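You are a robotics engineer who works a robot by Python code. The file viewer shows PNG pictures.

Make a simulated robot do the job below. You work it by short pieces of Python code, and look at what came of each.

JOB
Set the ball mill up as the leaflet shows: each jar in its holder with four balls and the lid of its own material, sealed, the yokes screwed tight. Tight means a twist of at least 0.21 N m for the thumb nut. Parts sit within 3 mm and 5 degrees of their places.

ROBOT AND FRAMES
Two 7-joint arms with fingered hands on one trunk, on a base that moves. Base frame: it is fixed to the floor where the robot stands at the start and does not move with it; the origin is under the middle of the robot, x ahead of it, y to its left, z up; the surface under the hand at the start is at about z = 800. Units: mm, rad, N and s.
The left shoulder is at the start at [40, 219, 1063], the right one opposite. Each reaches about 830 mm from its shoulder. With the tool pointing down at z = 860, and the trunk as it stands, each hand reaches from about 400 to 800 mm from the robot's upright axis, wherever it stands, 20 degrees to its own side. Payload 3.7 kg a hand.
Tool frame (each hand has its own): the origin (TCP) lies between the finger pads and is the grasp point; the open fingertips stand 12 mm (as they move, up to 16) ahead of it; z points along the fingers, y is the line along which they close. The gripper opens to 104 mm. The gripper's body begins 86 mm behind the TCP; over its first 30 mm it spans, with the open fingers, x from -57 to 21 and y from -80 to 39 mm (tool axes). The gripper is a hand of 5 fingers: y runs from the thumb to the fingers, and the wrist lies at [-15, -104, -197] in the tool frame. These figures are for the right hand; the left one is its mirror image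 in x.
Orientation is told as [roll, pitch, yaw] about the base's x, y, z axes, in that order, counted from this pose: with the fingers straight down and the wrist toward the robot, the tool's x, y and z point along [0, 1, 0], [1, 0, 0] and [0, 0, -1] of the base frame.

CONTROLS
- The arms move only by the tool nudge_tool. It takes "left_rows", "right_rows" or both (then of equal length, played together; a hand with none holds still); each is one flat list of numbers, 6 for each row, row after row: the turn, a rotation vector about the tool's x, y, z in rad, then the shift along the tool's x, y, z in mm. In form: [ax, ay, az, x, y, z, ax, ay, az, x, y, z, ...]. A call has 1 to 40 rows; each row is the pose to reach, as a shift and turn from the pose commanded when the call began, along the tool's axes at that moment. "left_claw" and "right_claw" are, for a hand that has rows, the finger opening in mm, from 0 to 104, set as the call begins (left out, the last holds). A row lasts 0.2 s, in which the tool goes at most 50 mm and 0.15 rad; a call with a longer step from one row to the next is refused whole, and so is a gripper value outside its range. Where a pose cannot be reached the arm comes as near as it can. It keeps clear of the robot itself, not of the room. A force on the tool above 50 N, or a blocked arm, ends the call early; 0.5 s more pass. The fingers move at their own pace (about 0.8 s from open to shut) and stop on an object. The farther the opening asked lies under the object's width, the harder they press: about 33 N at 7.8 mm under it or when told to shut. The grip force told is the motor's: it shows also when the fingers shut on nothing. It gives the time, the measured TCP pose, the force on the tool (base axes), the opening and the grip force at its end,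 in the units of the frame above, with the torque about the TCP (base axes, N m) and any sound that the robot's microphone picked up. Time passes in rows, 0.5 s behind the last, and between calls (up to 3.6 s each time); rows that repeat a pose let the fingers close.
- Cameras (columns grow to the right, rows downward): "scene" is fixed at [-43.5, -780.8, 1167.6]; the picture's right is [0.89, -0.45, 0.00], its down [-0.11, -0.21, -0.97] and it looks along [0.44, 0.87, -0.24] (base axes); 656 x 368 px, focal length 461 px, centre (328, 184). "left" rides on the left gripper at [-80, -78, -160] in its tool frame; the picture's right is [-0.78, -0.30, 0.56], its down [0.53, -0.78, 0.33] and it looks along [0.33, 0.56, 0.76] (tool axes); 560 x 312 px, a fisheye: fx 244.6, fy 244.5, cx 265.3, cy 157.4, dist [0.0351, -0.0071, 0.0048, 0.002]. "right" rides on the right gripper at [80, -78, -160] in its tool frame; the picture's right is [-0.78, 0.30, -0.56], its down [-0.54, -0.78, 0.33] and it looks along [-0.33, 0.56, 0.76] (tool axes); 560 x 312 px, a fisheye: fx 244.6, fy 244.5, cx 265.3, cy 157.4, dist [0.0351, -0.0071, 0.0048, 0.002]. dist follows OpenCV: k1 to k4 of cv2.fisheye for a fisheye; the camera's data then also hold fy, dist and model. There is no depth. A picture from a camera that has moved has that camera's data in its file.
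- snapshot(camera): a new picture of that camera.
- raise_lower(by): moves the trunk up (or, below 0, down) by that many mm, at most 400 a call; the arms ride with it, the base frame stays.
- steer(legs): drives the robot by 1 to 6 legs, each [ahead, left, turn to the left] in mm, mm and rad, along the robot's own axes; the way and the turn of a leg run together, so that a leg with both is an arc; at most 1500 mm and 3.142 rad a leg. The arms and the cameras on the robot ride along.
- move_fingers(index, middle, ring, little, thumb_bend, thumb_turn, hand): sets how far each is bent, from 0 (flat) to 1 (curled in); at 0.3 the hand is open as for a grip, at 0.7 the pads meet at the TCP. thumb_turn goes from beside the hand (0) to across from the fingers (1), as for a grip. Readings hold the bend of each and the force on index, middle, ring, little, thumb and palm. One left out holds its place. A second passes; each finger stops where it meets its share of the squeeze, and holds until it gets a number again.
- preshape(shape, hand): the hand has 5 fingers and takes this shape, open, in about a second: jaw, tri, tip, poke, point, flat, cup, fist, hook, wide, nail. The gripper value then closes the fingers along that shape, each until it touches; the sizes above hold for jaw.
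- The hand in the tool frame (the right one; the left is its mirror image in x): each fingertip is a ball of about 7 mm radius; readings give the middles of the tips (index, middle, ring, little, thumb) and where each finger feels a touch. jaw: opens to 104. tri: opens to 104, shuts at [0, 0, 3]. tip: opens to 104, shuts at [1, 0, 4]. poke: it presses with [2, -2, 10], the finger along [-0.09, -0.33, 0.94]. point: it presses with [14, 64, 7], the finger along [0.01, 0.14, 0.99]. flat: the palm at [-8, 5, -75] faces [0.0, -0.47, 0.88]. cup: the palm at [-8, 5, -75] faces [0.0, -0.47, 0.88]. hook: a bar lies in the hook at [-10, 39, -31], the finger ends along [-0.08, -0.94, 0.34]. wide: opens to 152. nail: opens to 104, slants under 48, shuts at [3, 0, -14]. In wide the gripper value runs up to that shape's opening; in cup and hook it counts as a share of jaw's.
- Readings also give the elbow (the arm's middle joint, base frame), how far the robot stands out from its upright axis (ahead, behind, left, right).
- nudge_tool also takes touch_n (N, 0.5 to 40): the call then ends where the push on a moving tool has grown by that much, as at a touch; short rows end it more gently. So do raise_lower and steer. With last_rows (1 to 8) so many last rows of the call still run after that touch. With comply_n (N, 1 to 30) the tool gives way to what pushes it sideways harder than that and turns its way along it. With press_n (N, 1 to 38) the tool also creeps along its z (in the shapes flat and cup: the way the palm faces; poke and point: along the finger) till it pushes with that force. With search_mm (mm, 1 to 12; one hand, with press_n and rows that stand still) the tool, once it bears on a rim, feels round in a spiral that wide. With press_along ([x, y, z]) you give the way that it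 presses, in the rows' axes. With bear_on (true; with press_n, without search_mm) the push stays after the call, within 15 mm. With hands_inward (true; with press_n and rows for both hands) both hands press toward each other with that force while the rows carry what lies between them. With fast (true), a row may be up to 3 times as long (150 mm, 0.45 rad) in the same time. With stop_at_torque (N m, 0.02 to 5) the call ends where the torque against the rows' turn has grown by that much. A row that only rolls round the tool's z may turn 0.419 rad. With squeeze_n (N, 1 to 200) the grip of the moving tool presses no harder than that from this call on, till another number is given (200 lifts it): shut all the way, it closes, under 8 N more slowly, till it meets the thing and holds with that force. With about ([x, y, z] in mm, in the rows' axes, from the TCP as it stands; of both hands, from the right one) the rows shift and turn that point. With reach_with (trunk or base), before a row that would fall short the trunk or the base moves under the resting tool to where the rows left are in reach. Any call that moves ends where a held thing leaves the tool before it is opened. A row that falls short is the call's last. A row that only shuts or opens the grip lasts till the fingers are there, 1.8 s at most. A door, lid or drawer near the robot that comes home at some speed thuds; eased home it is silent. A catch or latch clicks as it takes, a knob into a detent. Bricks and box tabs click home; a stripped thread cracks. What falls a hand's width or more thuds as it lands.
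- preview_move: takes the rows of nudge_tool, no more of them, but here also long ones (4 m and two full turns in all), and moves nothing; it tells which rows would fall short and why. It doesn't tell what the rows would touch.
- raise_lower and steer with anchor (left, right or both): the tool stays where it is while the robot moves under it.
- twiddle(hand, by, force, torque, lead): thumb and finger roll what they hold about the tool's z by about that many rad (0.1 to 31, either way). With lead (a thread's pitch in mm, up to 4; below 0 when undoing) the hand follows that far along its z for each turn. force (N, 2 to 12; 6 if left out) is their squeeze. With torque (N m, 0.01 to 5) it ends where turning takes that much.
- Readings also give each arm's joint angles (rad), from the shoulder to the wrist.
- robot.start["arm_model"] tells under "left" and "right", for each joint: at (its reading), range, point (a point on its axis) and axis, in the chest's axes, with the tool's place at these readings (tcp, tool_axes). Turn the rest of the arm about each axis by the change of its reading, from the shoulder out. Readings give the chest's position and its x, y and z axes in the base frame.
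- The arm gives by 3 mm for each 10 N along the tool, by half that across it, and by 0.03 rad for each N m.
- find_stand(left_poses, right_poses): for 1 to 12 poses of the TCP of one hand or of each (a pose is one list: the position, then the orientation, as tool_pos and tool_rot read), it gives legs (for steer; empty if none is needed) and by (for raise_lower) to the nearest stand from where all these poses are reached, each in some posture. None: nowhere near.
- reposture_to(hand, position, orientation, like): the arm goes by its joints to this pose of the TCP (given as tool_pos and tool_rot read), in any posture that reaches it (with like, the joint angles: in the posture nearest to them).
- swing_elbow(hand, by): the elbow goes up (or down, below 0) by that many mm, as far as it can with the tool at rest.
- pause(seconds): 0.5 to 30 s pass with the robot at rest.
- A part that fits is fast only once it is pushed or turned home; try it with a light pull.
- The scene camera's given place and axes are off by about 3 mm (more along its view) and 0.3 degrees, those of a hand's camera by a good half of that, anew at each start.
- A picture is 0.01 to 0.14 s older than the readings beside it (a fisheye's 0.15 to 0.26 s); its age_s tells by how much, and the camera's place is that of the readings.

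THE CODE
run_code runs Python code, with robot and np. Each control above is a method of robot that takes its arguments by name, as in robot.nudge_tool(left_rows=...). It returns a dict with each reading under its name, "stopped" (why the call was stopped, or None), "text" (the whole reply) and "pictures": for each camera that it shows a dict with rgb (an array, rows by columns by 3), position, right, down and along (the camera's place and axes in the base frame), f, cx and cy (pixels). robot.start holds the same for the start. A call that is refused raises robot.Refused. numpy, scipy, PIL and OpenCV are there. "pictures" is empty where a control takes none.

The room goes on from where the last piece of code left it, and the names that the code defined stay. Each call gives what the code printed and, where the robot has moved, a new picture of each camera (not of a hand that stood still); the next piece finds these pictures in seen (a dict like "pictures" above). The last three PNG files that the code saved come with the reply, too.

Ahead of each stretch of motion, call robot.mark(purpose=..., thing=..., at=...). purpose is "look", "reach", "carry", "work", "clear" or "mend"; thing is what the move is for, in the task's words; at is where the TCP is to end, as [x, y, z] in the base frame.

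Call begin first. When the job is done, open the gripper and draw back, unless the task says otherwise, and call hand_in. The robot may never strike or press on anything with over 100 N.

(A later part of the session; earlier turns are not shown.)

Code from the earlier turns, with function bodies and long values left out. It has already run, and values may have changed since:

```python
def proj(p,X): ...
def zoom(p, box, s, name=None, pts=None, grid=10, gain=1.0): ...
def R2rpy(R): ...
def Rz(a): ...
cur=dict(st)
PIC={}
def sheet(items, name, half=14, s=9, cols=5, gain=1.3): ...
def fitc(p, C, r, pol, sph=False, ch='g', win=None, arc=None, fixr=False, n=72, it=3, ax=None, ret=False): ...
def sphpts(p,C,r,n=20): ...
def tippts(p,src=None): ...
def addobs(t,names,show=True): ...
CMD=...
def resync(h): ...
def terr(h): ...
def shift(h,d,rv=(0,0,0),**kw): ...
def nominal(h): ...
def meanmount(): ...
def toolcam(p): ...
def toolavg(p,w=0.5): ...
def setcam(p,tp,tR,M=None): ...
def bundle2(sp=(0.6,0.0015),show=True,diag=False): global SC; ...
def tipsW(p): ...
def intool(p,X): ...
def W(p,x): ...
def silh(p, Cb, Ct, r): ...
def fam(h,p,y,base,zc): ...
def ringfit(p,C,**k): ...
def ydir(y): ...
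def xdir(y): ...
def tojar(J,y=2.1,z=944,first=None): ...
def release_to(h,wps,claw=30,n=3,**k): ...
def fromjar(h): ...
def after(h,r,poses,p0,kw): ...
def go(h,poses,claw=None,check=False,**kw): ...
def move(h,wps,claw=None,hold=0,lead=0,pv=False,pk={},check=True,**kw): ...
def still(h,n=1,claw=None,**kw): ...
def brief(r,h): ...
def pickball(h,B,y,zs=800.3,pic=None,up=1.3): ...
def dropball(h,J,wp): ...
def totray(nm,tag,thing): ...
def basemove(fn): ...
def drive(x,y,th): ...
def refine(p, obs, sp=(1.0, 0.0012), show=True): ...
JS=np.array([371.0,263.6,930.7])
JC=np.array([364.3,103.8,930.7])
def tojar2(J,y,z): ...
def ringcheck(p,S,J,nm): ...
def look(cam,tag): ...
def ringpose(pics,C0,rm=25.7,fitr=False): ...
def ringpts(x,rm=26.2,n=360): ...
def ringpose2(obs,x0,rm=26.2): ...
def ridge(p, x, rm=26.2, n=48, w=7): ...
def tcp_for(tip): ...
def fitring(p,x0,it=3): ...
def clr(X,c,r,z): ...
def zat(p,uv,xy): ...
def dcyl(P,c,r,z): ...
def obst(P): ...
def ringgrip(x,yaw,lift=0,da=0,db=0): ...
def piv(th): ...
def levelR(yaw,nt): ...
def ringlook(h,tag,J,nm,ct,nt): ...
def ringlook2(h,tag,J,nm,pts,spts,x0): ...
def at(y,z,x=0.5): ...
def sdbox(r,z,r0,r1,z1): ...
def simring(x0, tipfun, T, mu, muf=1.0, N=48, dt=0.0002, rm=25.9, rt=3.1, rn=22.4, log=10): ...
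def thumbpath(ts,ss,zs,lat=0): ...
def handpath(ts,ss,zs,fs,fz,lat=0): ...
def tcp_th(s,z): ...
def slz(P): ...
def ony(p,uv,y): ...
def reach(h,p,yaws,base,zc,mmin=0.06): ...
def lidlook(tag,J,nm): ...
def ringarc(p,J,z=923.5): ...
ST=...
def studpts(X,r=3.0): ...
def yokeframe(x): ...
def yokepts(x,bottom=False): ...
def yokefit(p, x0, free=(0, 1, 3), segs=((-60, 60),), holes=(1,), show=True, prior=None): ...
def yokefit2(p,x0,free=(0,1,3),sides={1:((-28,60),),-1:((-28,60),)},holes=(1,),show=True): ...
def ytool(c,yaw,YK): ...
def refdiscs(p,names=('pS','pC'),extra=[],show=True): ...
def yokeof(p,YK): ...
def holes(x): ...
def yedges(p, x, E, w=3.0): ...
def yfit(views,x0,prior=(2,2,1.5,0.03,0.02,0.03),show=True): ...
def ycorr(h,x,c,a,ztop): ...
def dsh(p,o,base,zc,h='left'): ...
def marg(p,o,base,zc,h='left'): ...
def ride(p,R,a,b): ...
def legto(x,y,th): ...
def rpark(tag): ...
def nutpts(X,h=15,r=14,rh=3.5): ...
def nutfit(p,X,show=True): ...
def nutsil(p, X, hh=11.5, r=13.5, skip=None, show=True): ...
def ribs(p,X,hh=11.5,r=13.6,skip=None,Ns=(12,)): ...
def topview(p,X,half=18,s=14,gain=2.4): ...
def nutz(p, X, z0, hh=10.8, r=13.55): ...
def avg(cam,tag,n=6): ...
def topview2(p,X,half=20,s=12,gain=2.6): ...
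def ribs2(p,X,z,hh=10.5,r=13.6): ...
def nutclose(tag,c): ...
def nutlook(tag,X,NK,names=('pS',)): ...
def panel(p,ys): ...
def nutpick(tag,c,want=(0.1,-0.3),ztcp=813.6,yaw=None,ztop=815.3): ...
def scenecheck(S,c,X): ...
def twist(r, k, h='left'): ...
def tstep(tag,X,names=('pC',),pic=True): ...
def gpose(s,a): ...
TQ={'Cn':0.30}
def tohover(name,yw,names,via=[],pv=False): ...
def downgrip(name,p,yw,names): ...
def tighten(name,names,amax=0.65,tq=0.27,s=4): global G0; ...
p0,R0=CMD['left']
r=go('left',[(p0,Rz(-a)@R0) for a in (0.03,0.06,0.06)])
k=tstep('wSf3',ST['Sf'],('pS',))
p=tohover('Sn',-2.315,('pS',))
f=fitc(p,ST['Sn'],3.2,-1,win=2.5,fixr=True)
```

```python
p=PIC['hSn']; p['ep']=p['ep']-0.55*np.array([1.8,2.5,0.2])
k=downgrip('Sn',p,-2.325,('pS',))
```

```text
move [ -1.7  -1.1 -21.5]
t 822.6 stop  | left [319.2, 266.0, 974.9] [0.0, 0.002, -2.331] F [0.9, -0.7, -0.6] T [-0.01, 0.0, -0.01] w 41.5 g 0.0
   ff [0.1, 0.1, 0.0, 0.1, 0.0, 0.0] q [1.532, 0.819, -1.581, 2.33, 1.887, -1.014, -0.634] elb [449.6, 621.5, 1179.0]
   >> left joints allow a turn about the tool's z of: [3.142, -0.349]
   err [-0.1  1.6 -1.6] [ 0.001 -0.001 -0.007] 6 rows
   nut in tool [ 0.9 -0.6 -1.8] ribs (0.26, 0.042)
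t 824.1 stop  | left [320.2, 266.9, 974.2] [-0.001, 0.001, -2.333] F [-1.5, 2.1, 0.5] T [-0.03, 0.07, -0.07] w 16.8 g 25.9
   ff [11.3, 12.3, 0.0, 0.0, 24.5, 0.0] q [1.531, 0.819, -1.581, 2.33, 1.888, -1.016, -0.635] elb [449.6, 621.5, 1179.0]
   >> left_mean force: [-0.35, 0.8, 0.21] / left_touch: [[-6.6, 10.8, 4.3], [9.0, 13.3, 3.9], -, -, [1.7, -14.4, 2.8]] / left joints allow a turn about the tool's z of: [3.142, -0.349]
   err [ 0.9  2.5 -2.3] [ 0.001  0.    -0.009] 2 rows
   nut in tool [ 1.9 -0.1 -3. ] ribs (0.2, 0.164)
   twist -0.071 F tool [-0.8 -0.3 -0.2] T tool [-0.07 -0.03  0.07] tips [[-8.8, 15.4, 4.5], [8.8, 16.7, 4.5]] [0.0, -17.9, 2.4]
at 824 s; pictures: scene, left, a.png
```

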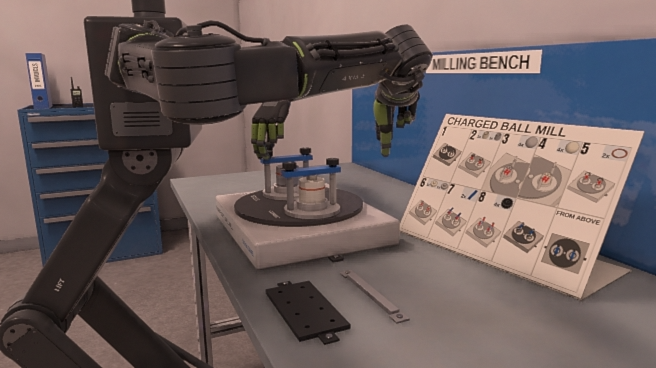

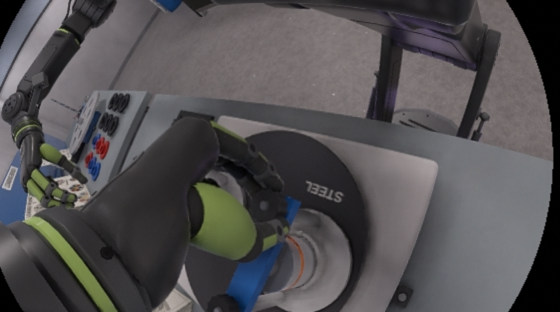

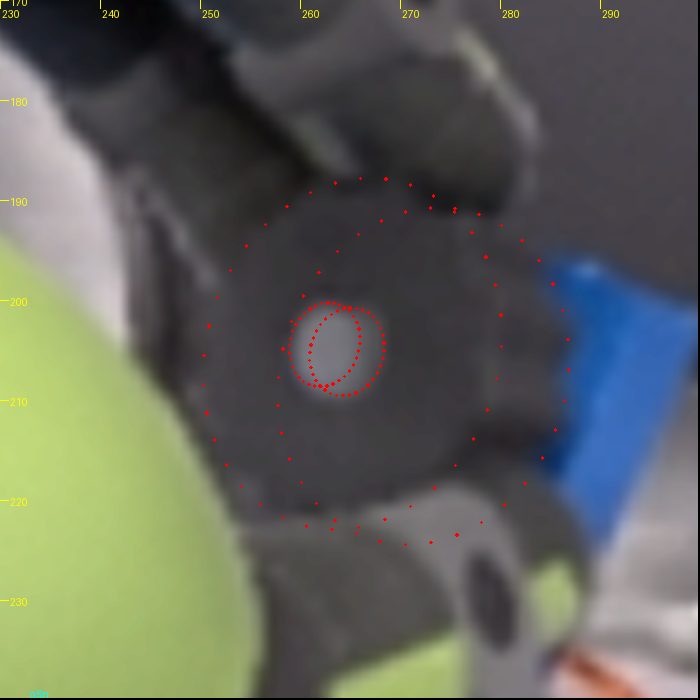

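```python
X=ST['Sn']; G0=CMD['left']; robot.mark(purpose='work',thing='thumb nut',at=[float(X[0]),float(X[1]),976.0])
A=np.arange(0.05,0.751,0.05)
ps=[gpose(4*min(1,(i+1)/4),a) for i,a in enumerate(A)]; ps=[(a+[0,0,1.2*min(1,(i+1)/4)],b) for i,(a,b) in enumerate(ps)]
r=go('left',ps+[ps[-1]],stop_at_torque=0.37,check=True)
k=tstep('wSn',X,('pS',)); TQ['Sn']=twist(r,k); print('   turned',round(R2rpy(G0[1])[2]-cur['left_tool_rot'][2],3))
```

```text
t 828.1 stop stopped in row 12 (left hand): the torque grew by the amount asked; th | left [319.1, 265.4, 975.6] [-0.007, -0.002, -2.847] F [0.0, 4.2, 0.2] T [-0.05, 0.07, 0.33] w 15.6 g 25.8
   ff [11.6, 17.0, 0.0, 0.0, 31.1, 0.1] q [1.496, 0.648, -1.529, 2.147, 2.1, -1.299, -1.129] elb [467.8, 569.0, 1164.8]
   >> left_touch: [[-5.6, 12.5, 4.4], [7.5, 12.3, 5.5], -, -, [-2.3, -13.4, 3.3]] / left joints allow a turn about the tool's z of: [2.618, -1.047]
   err [-3.1  3.7 -2.1] [0.007 0.003 0.227] 16 rows
   (resynced)
   nut in tool [ 0.4 -0.2 -2.1] ribs (0.49, -0.234)
   twist 0.329 F tool [-4.  -1.2 -0.2] T tool [-0.08  0.03 -0.33] tips [[-8.3, 16.3, 4.1], [10.0, 14.8, 3.6]] [-2.9, -18.5, 3.0]
   turned 0.523
at 828 s; pictures: scene, left, a.png
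```

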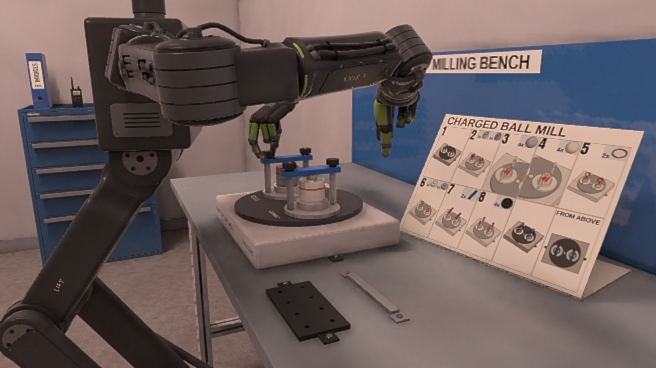

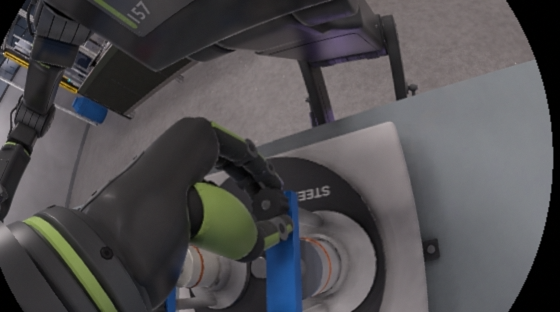

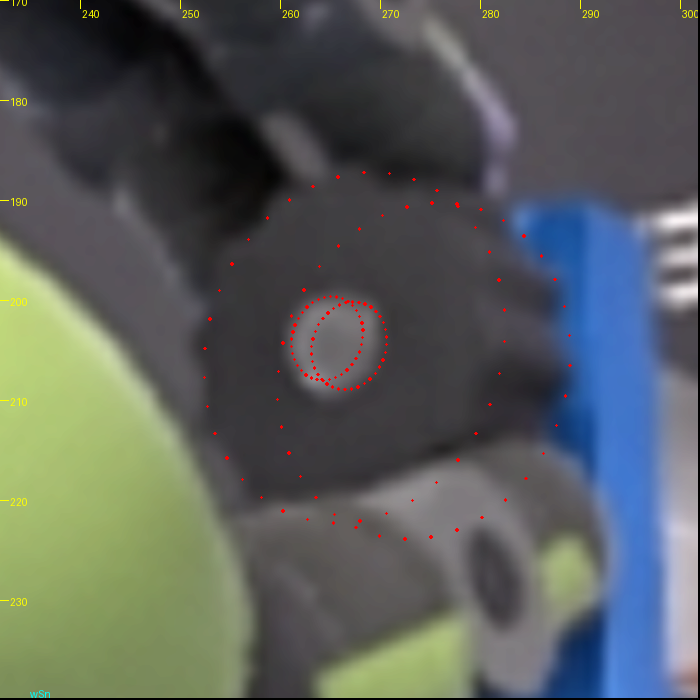

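```python
p0,R0=CMD['left']; goal=np.array([430,400,1070.])
wp=[(p0+[0,0,18],R0),(p0+[8,8,45],None),(goal,-2.1)]
move('left',wp,pv=True)
robot.mark(purpose='clear',thing='thumb nut',at=goal.tolist())
r=move('left',wp,claw=50,lead=2)
pL=avg('left','finL',8); pR=avg('right','finR',8); pS=avg('scene','finS',8)
c=np.array([367,184,930.])
def crop(p,c,hw,hh,s,gain=1.3):
    u,v=np.round(proj(p,c)); return zoom(p,(u-hw,v-hh,u+hw,v+hh),s,grid=20,gain=gain)
crop(pS,c,75,60,8).save('a.png'); crop(pL,c,85,70,7).save('b.png'); crop(pR,c,110,90,5.5).save('c.png')
```

```text
9 rows: every row is in reach
left fingertips at the last pose, as now bent (base frame): [[418.0, 389.0, 1066.0], [433.0, 380.0, 1066.0], [456.0, 389.0, 1135.0], [467.0, 384.0, 1141.0], [439.0, 415.0, 1067.0]]
t 832.7 stop  | left [435.7, 400.3, 1072.4] [0.0, -0.004, -2.112] F [-0.5, 0.1, -0.2] T [0.03, -0.02, 0.0] w 50.2 g 0.1
   ff [0.0, 0.0, 0.0, 0.0, 0.0, 0.1] q [1.627, 1.26, -1.337, 2.072, 2.26, -1.436, -0.956] elb [360.2, 732.0, 1200.3]
   >> left joints allow a turn about the tool's z of: [2.443, -1.222]
   err [5.7 0.3 2.4] [-0.003  0.002 -0.012] 11 rows
at 833 s; pictures: scene, left, a.png, b.png, c.png
```

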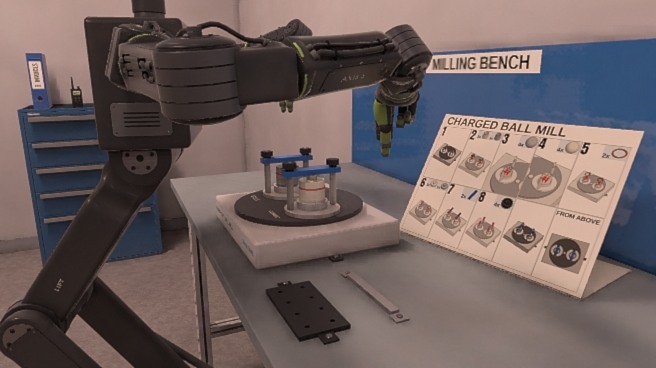

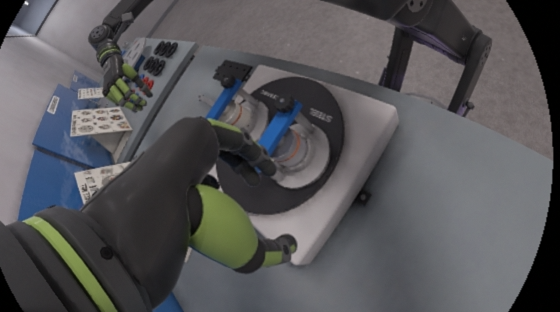

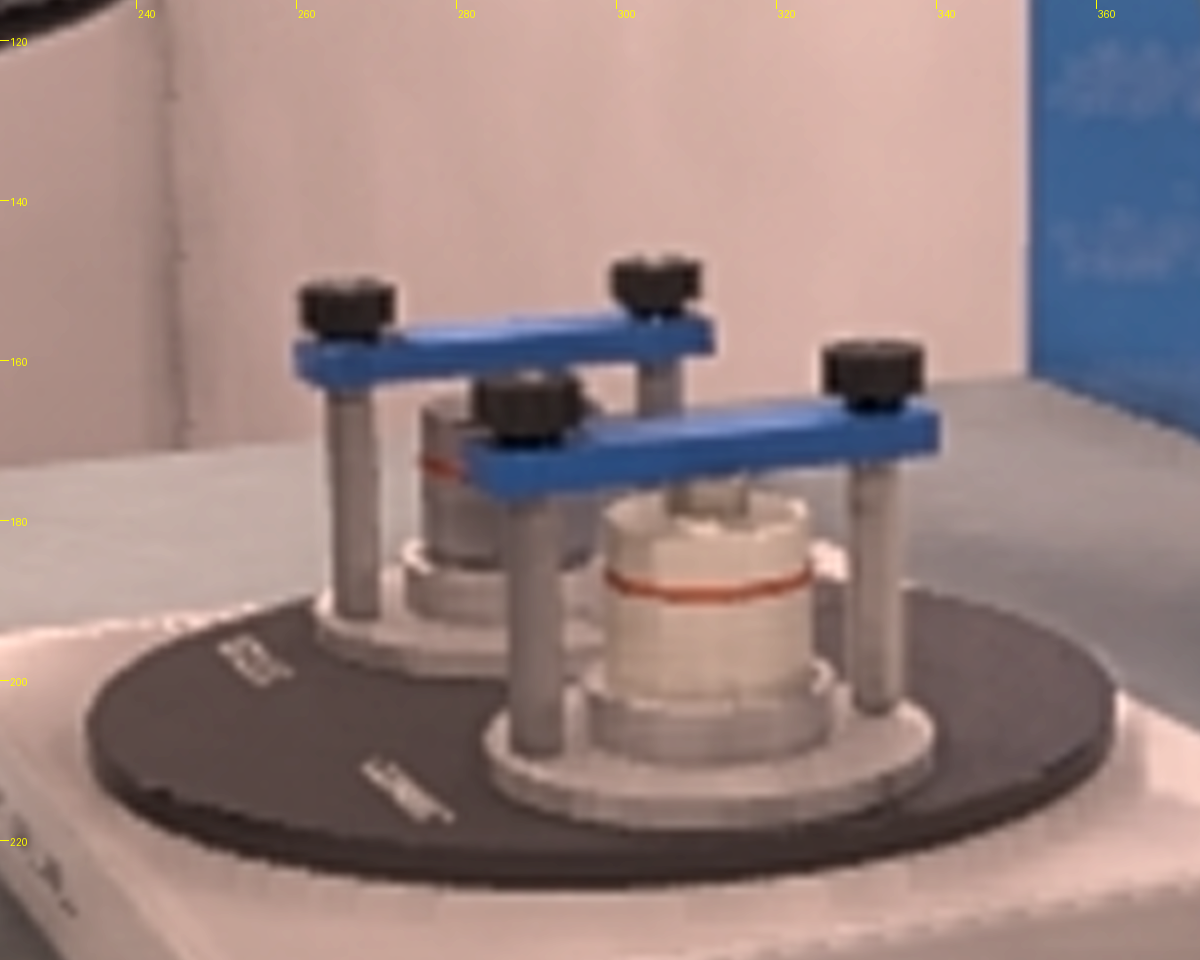

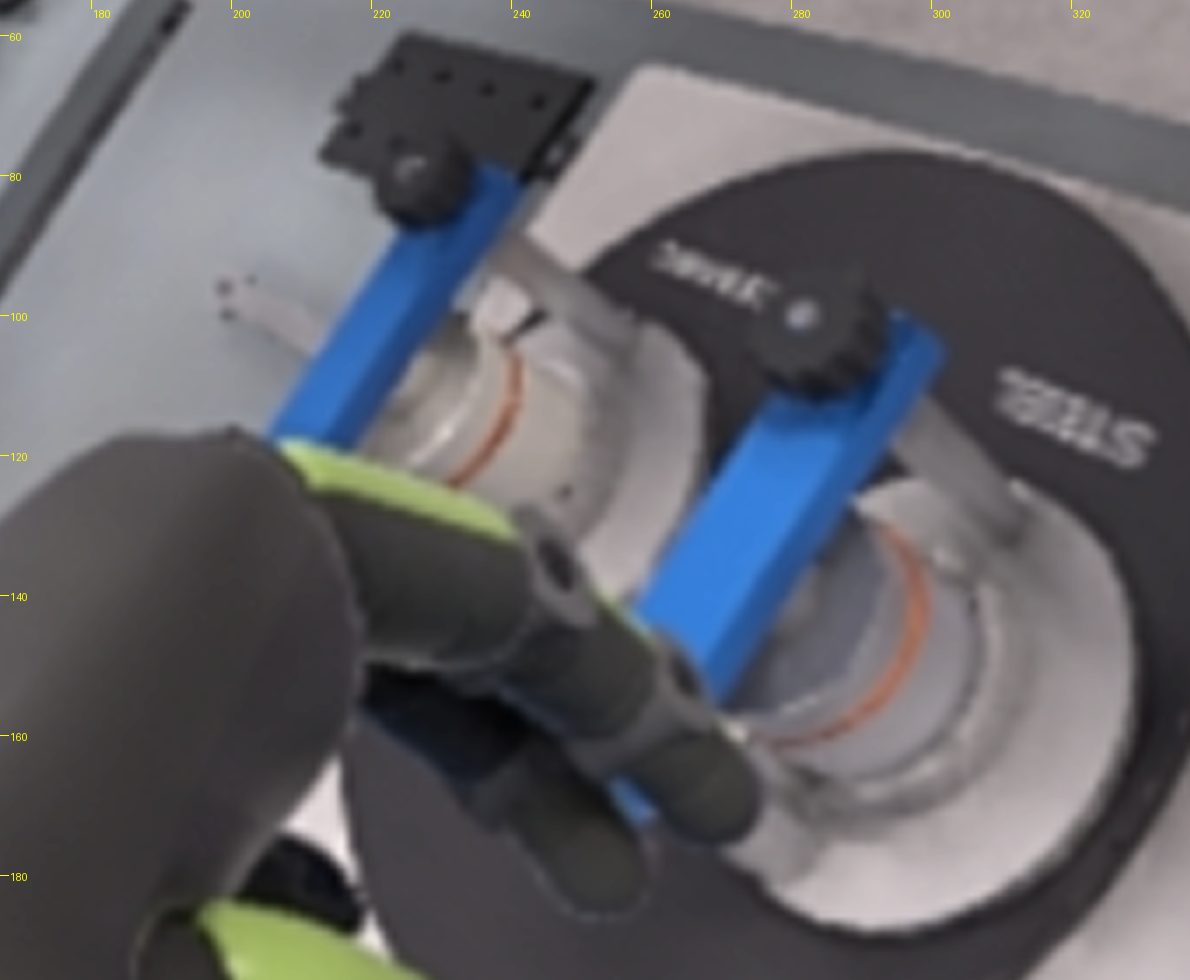

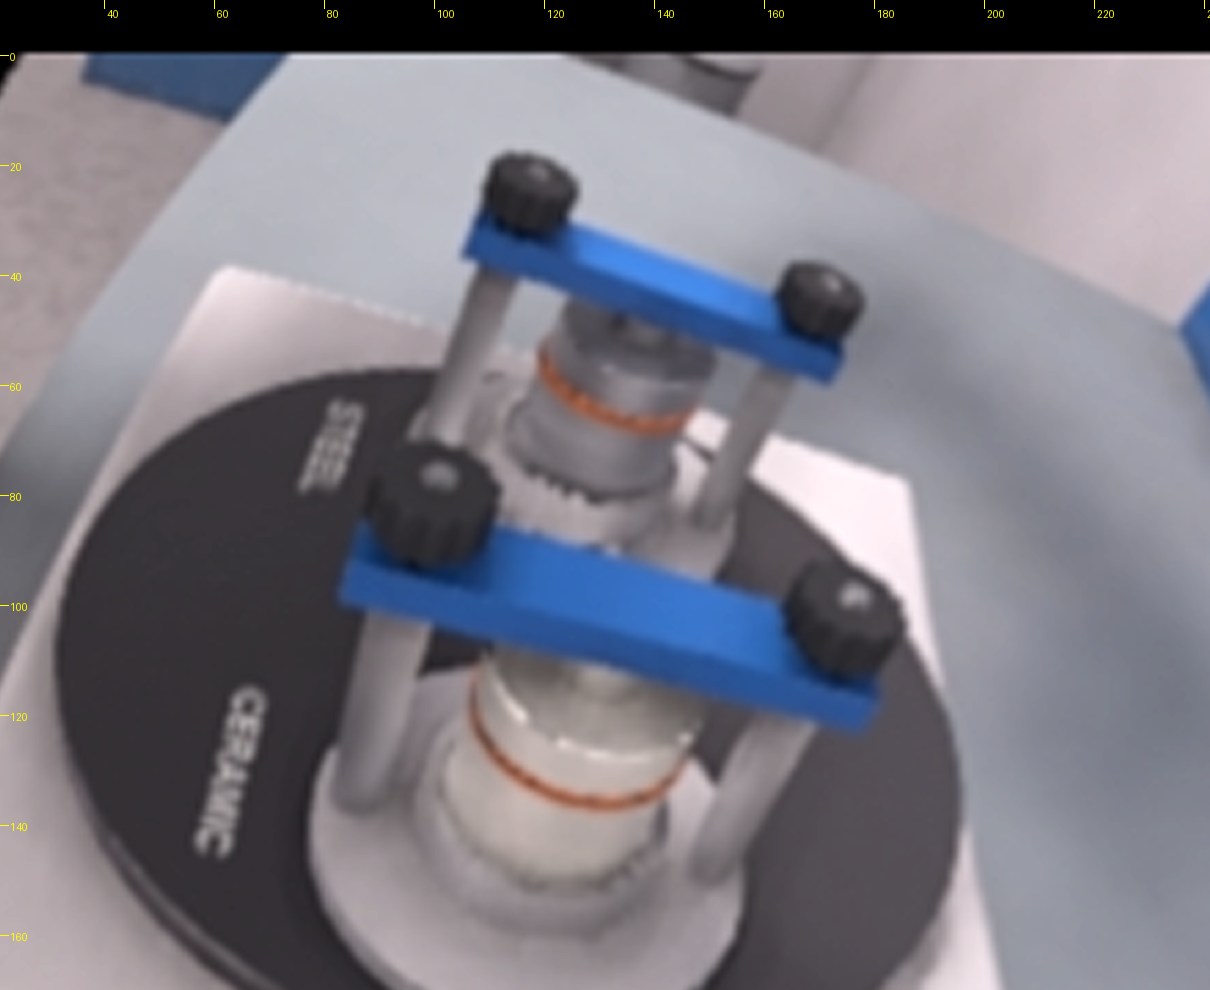

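```python
zoom(pS,(395,105,656,305),5,grid=50,gain=1.25).save('a.png')
Rq=rpark('finR2'); Rq['rgb']=pR['rgb']
for n in ST: print(n,nutz(Rq,ST[n],978))
P=np.vstack([nutpts(np.r_[ST[n][:2],977.4],10.5) for n in ST])
u,v=np.round(proj(pS,np.array([367,184,945.]))); zoom(pS,(u-50,v-32,u+50,v+32),13,grid=10,gain=1.3,pts=P).save('b.png')
print(JS,JC)
sheet([('finR',np.array([371,263.6,920.]),'steel',None,28),('finL',np.array([371,263.6,920.]),'steel',None,28),('finS',np.array([371,263.6,920.]),'steel',None,18)],'c.png',half=28,s=10,cols=3,gain=1.3)
```

```text
park shift 6 [-0.68  0.84  0.56 -1.74 -0.41 -0.7 ]
Cn (977.32, [(8, 0.95), (18, -0.75)])
Cf (977.85, [(15, 2.69), (20, -0.67)])
Sn (978.1, [(24, 0.49), (20, -1.03)])
Sf (978.12, [(24, 0.56), (22, -0.73)])
[371.  263.6 930.7] [364.3 103.8 930.7]
at 833 s; pictures: a.png, b.png, c.png
```

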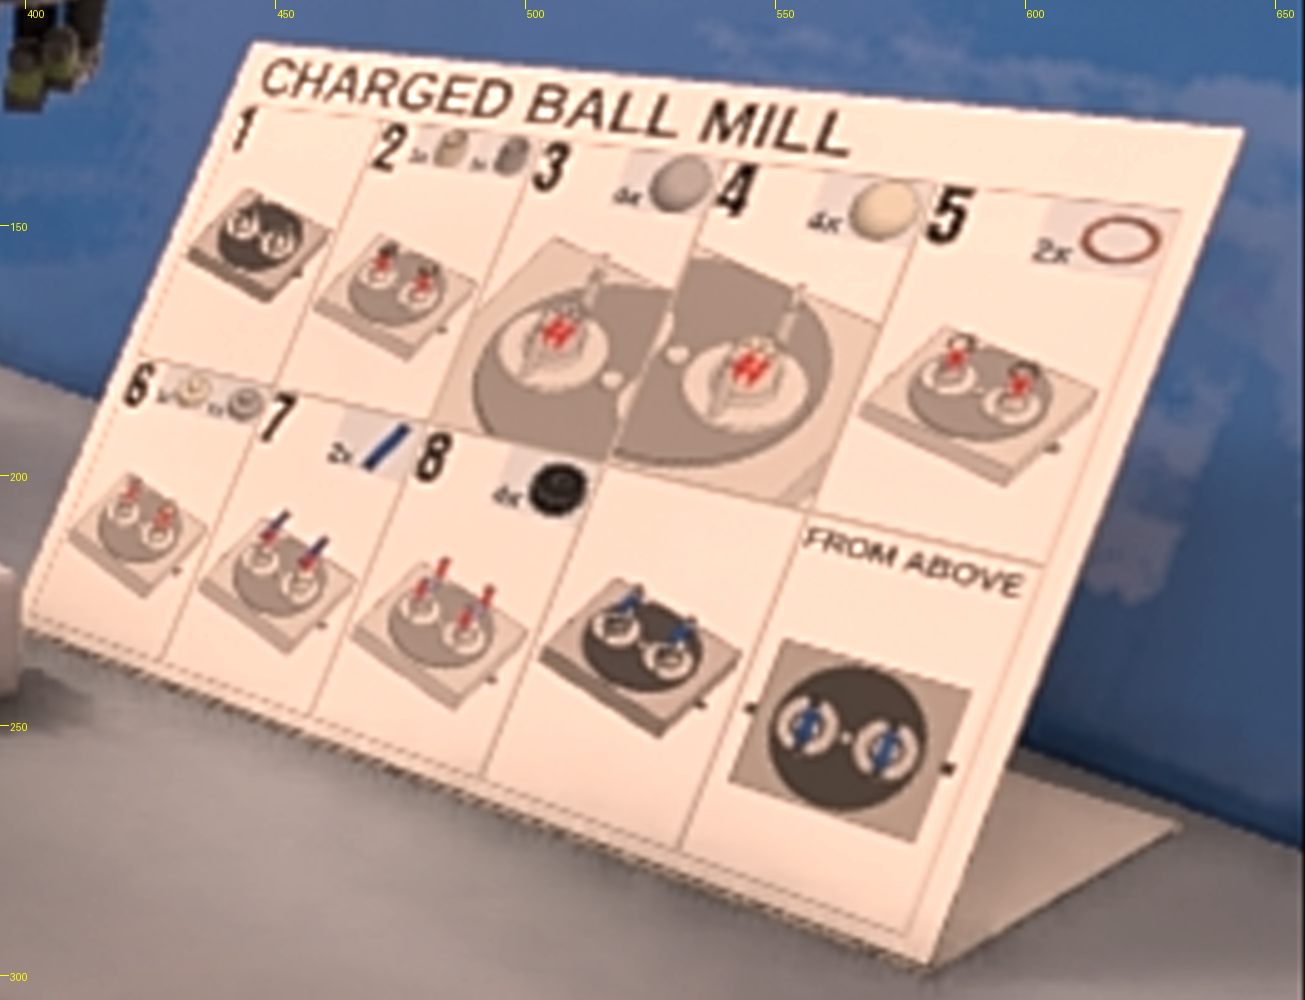

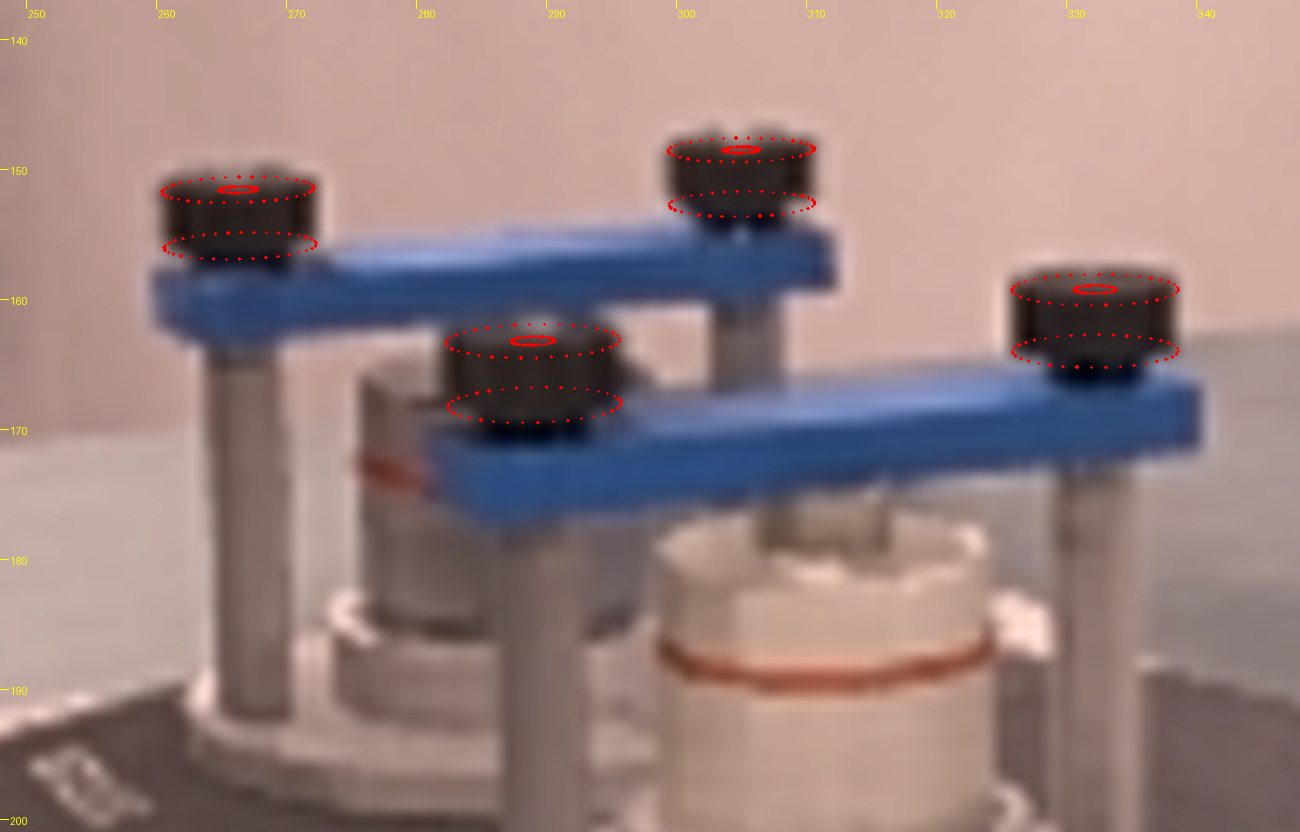

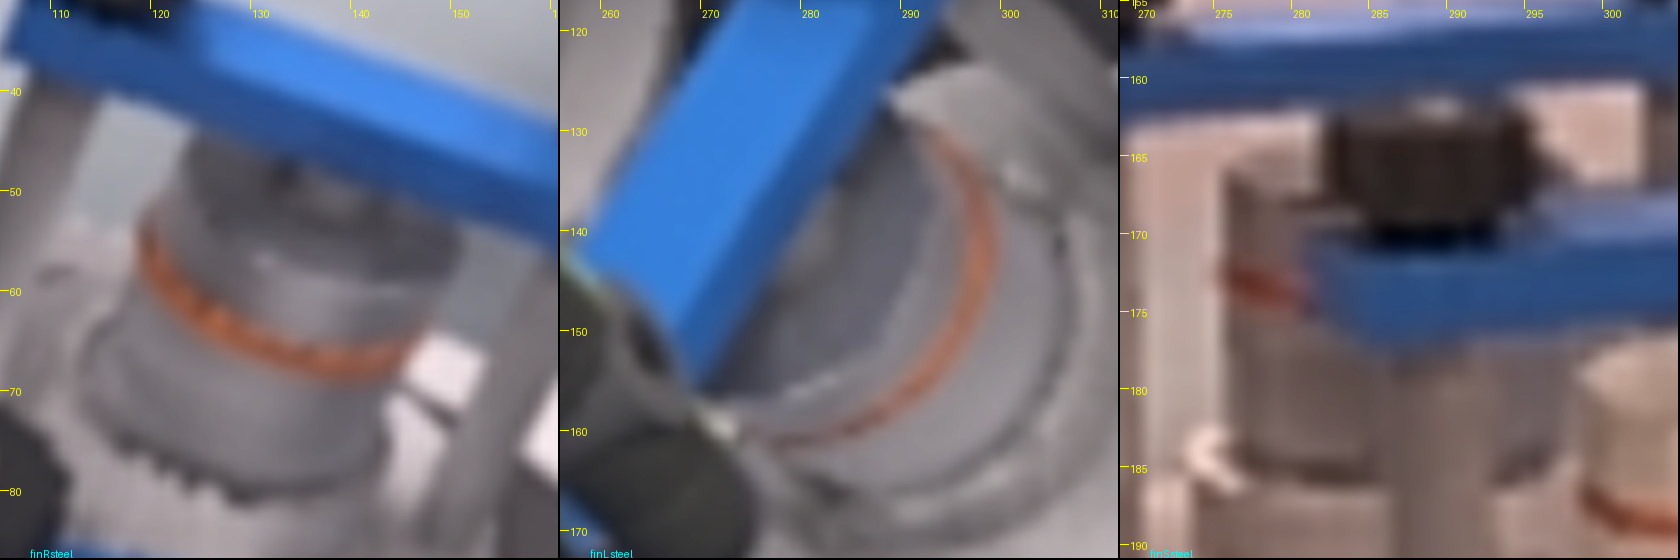

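Request:
hand_in()

```text
Handed in.
```

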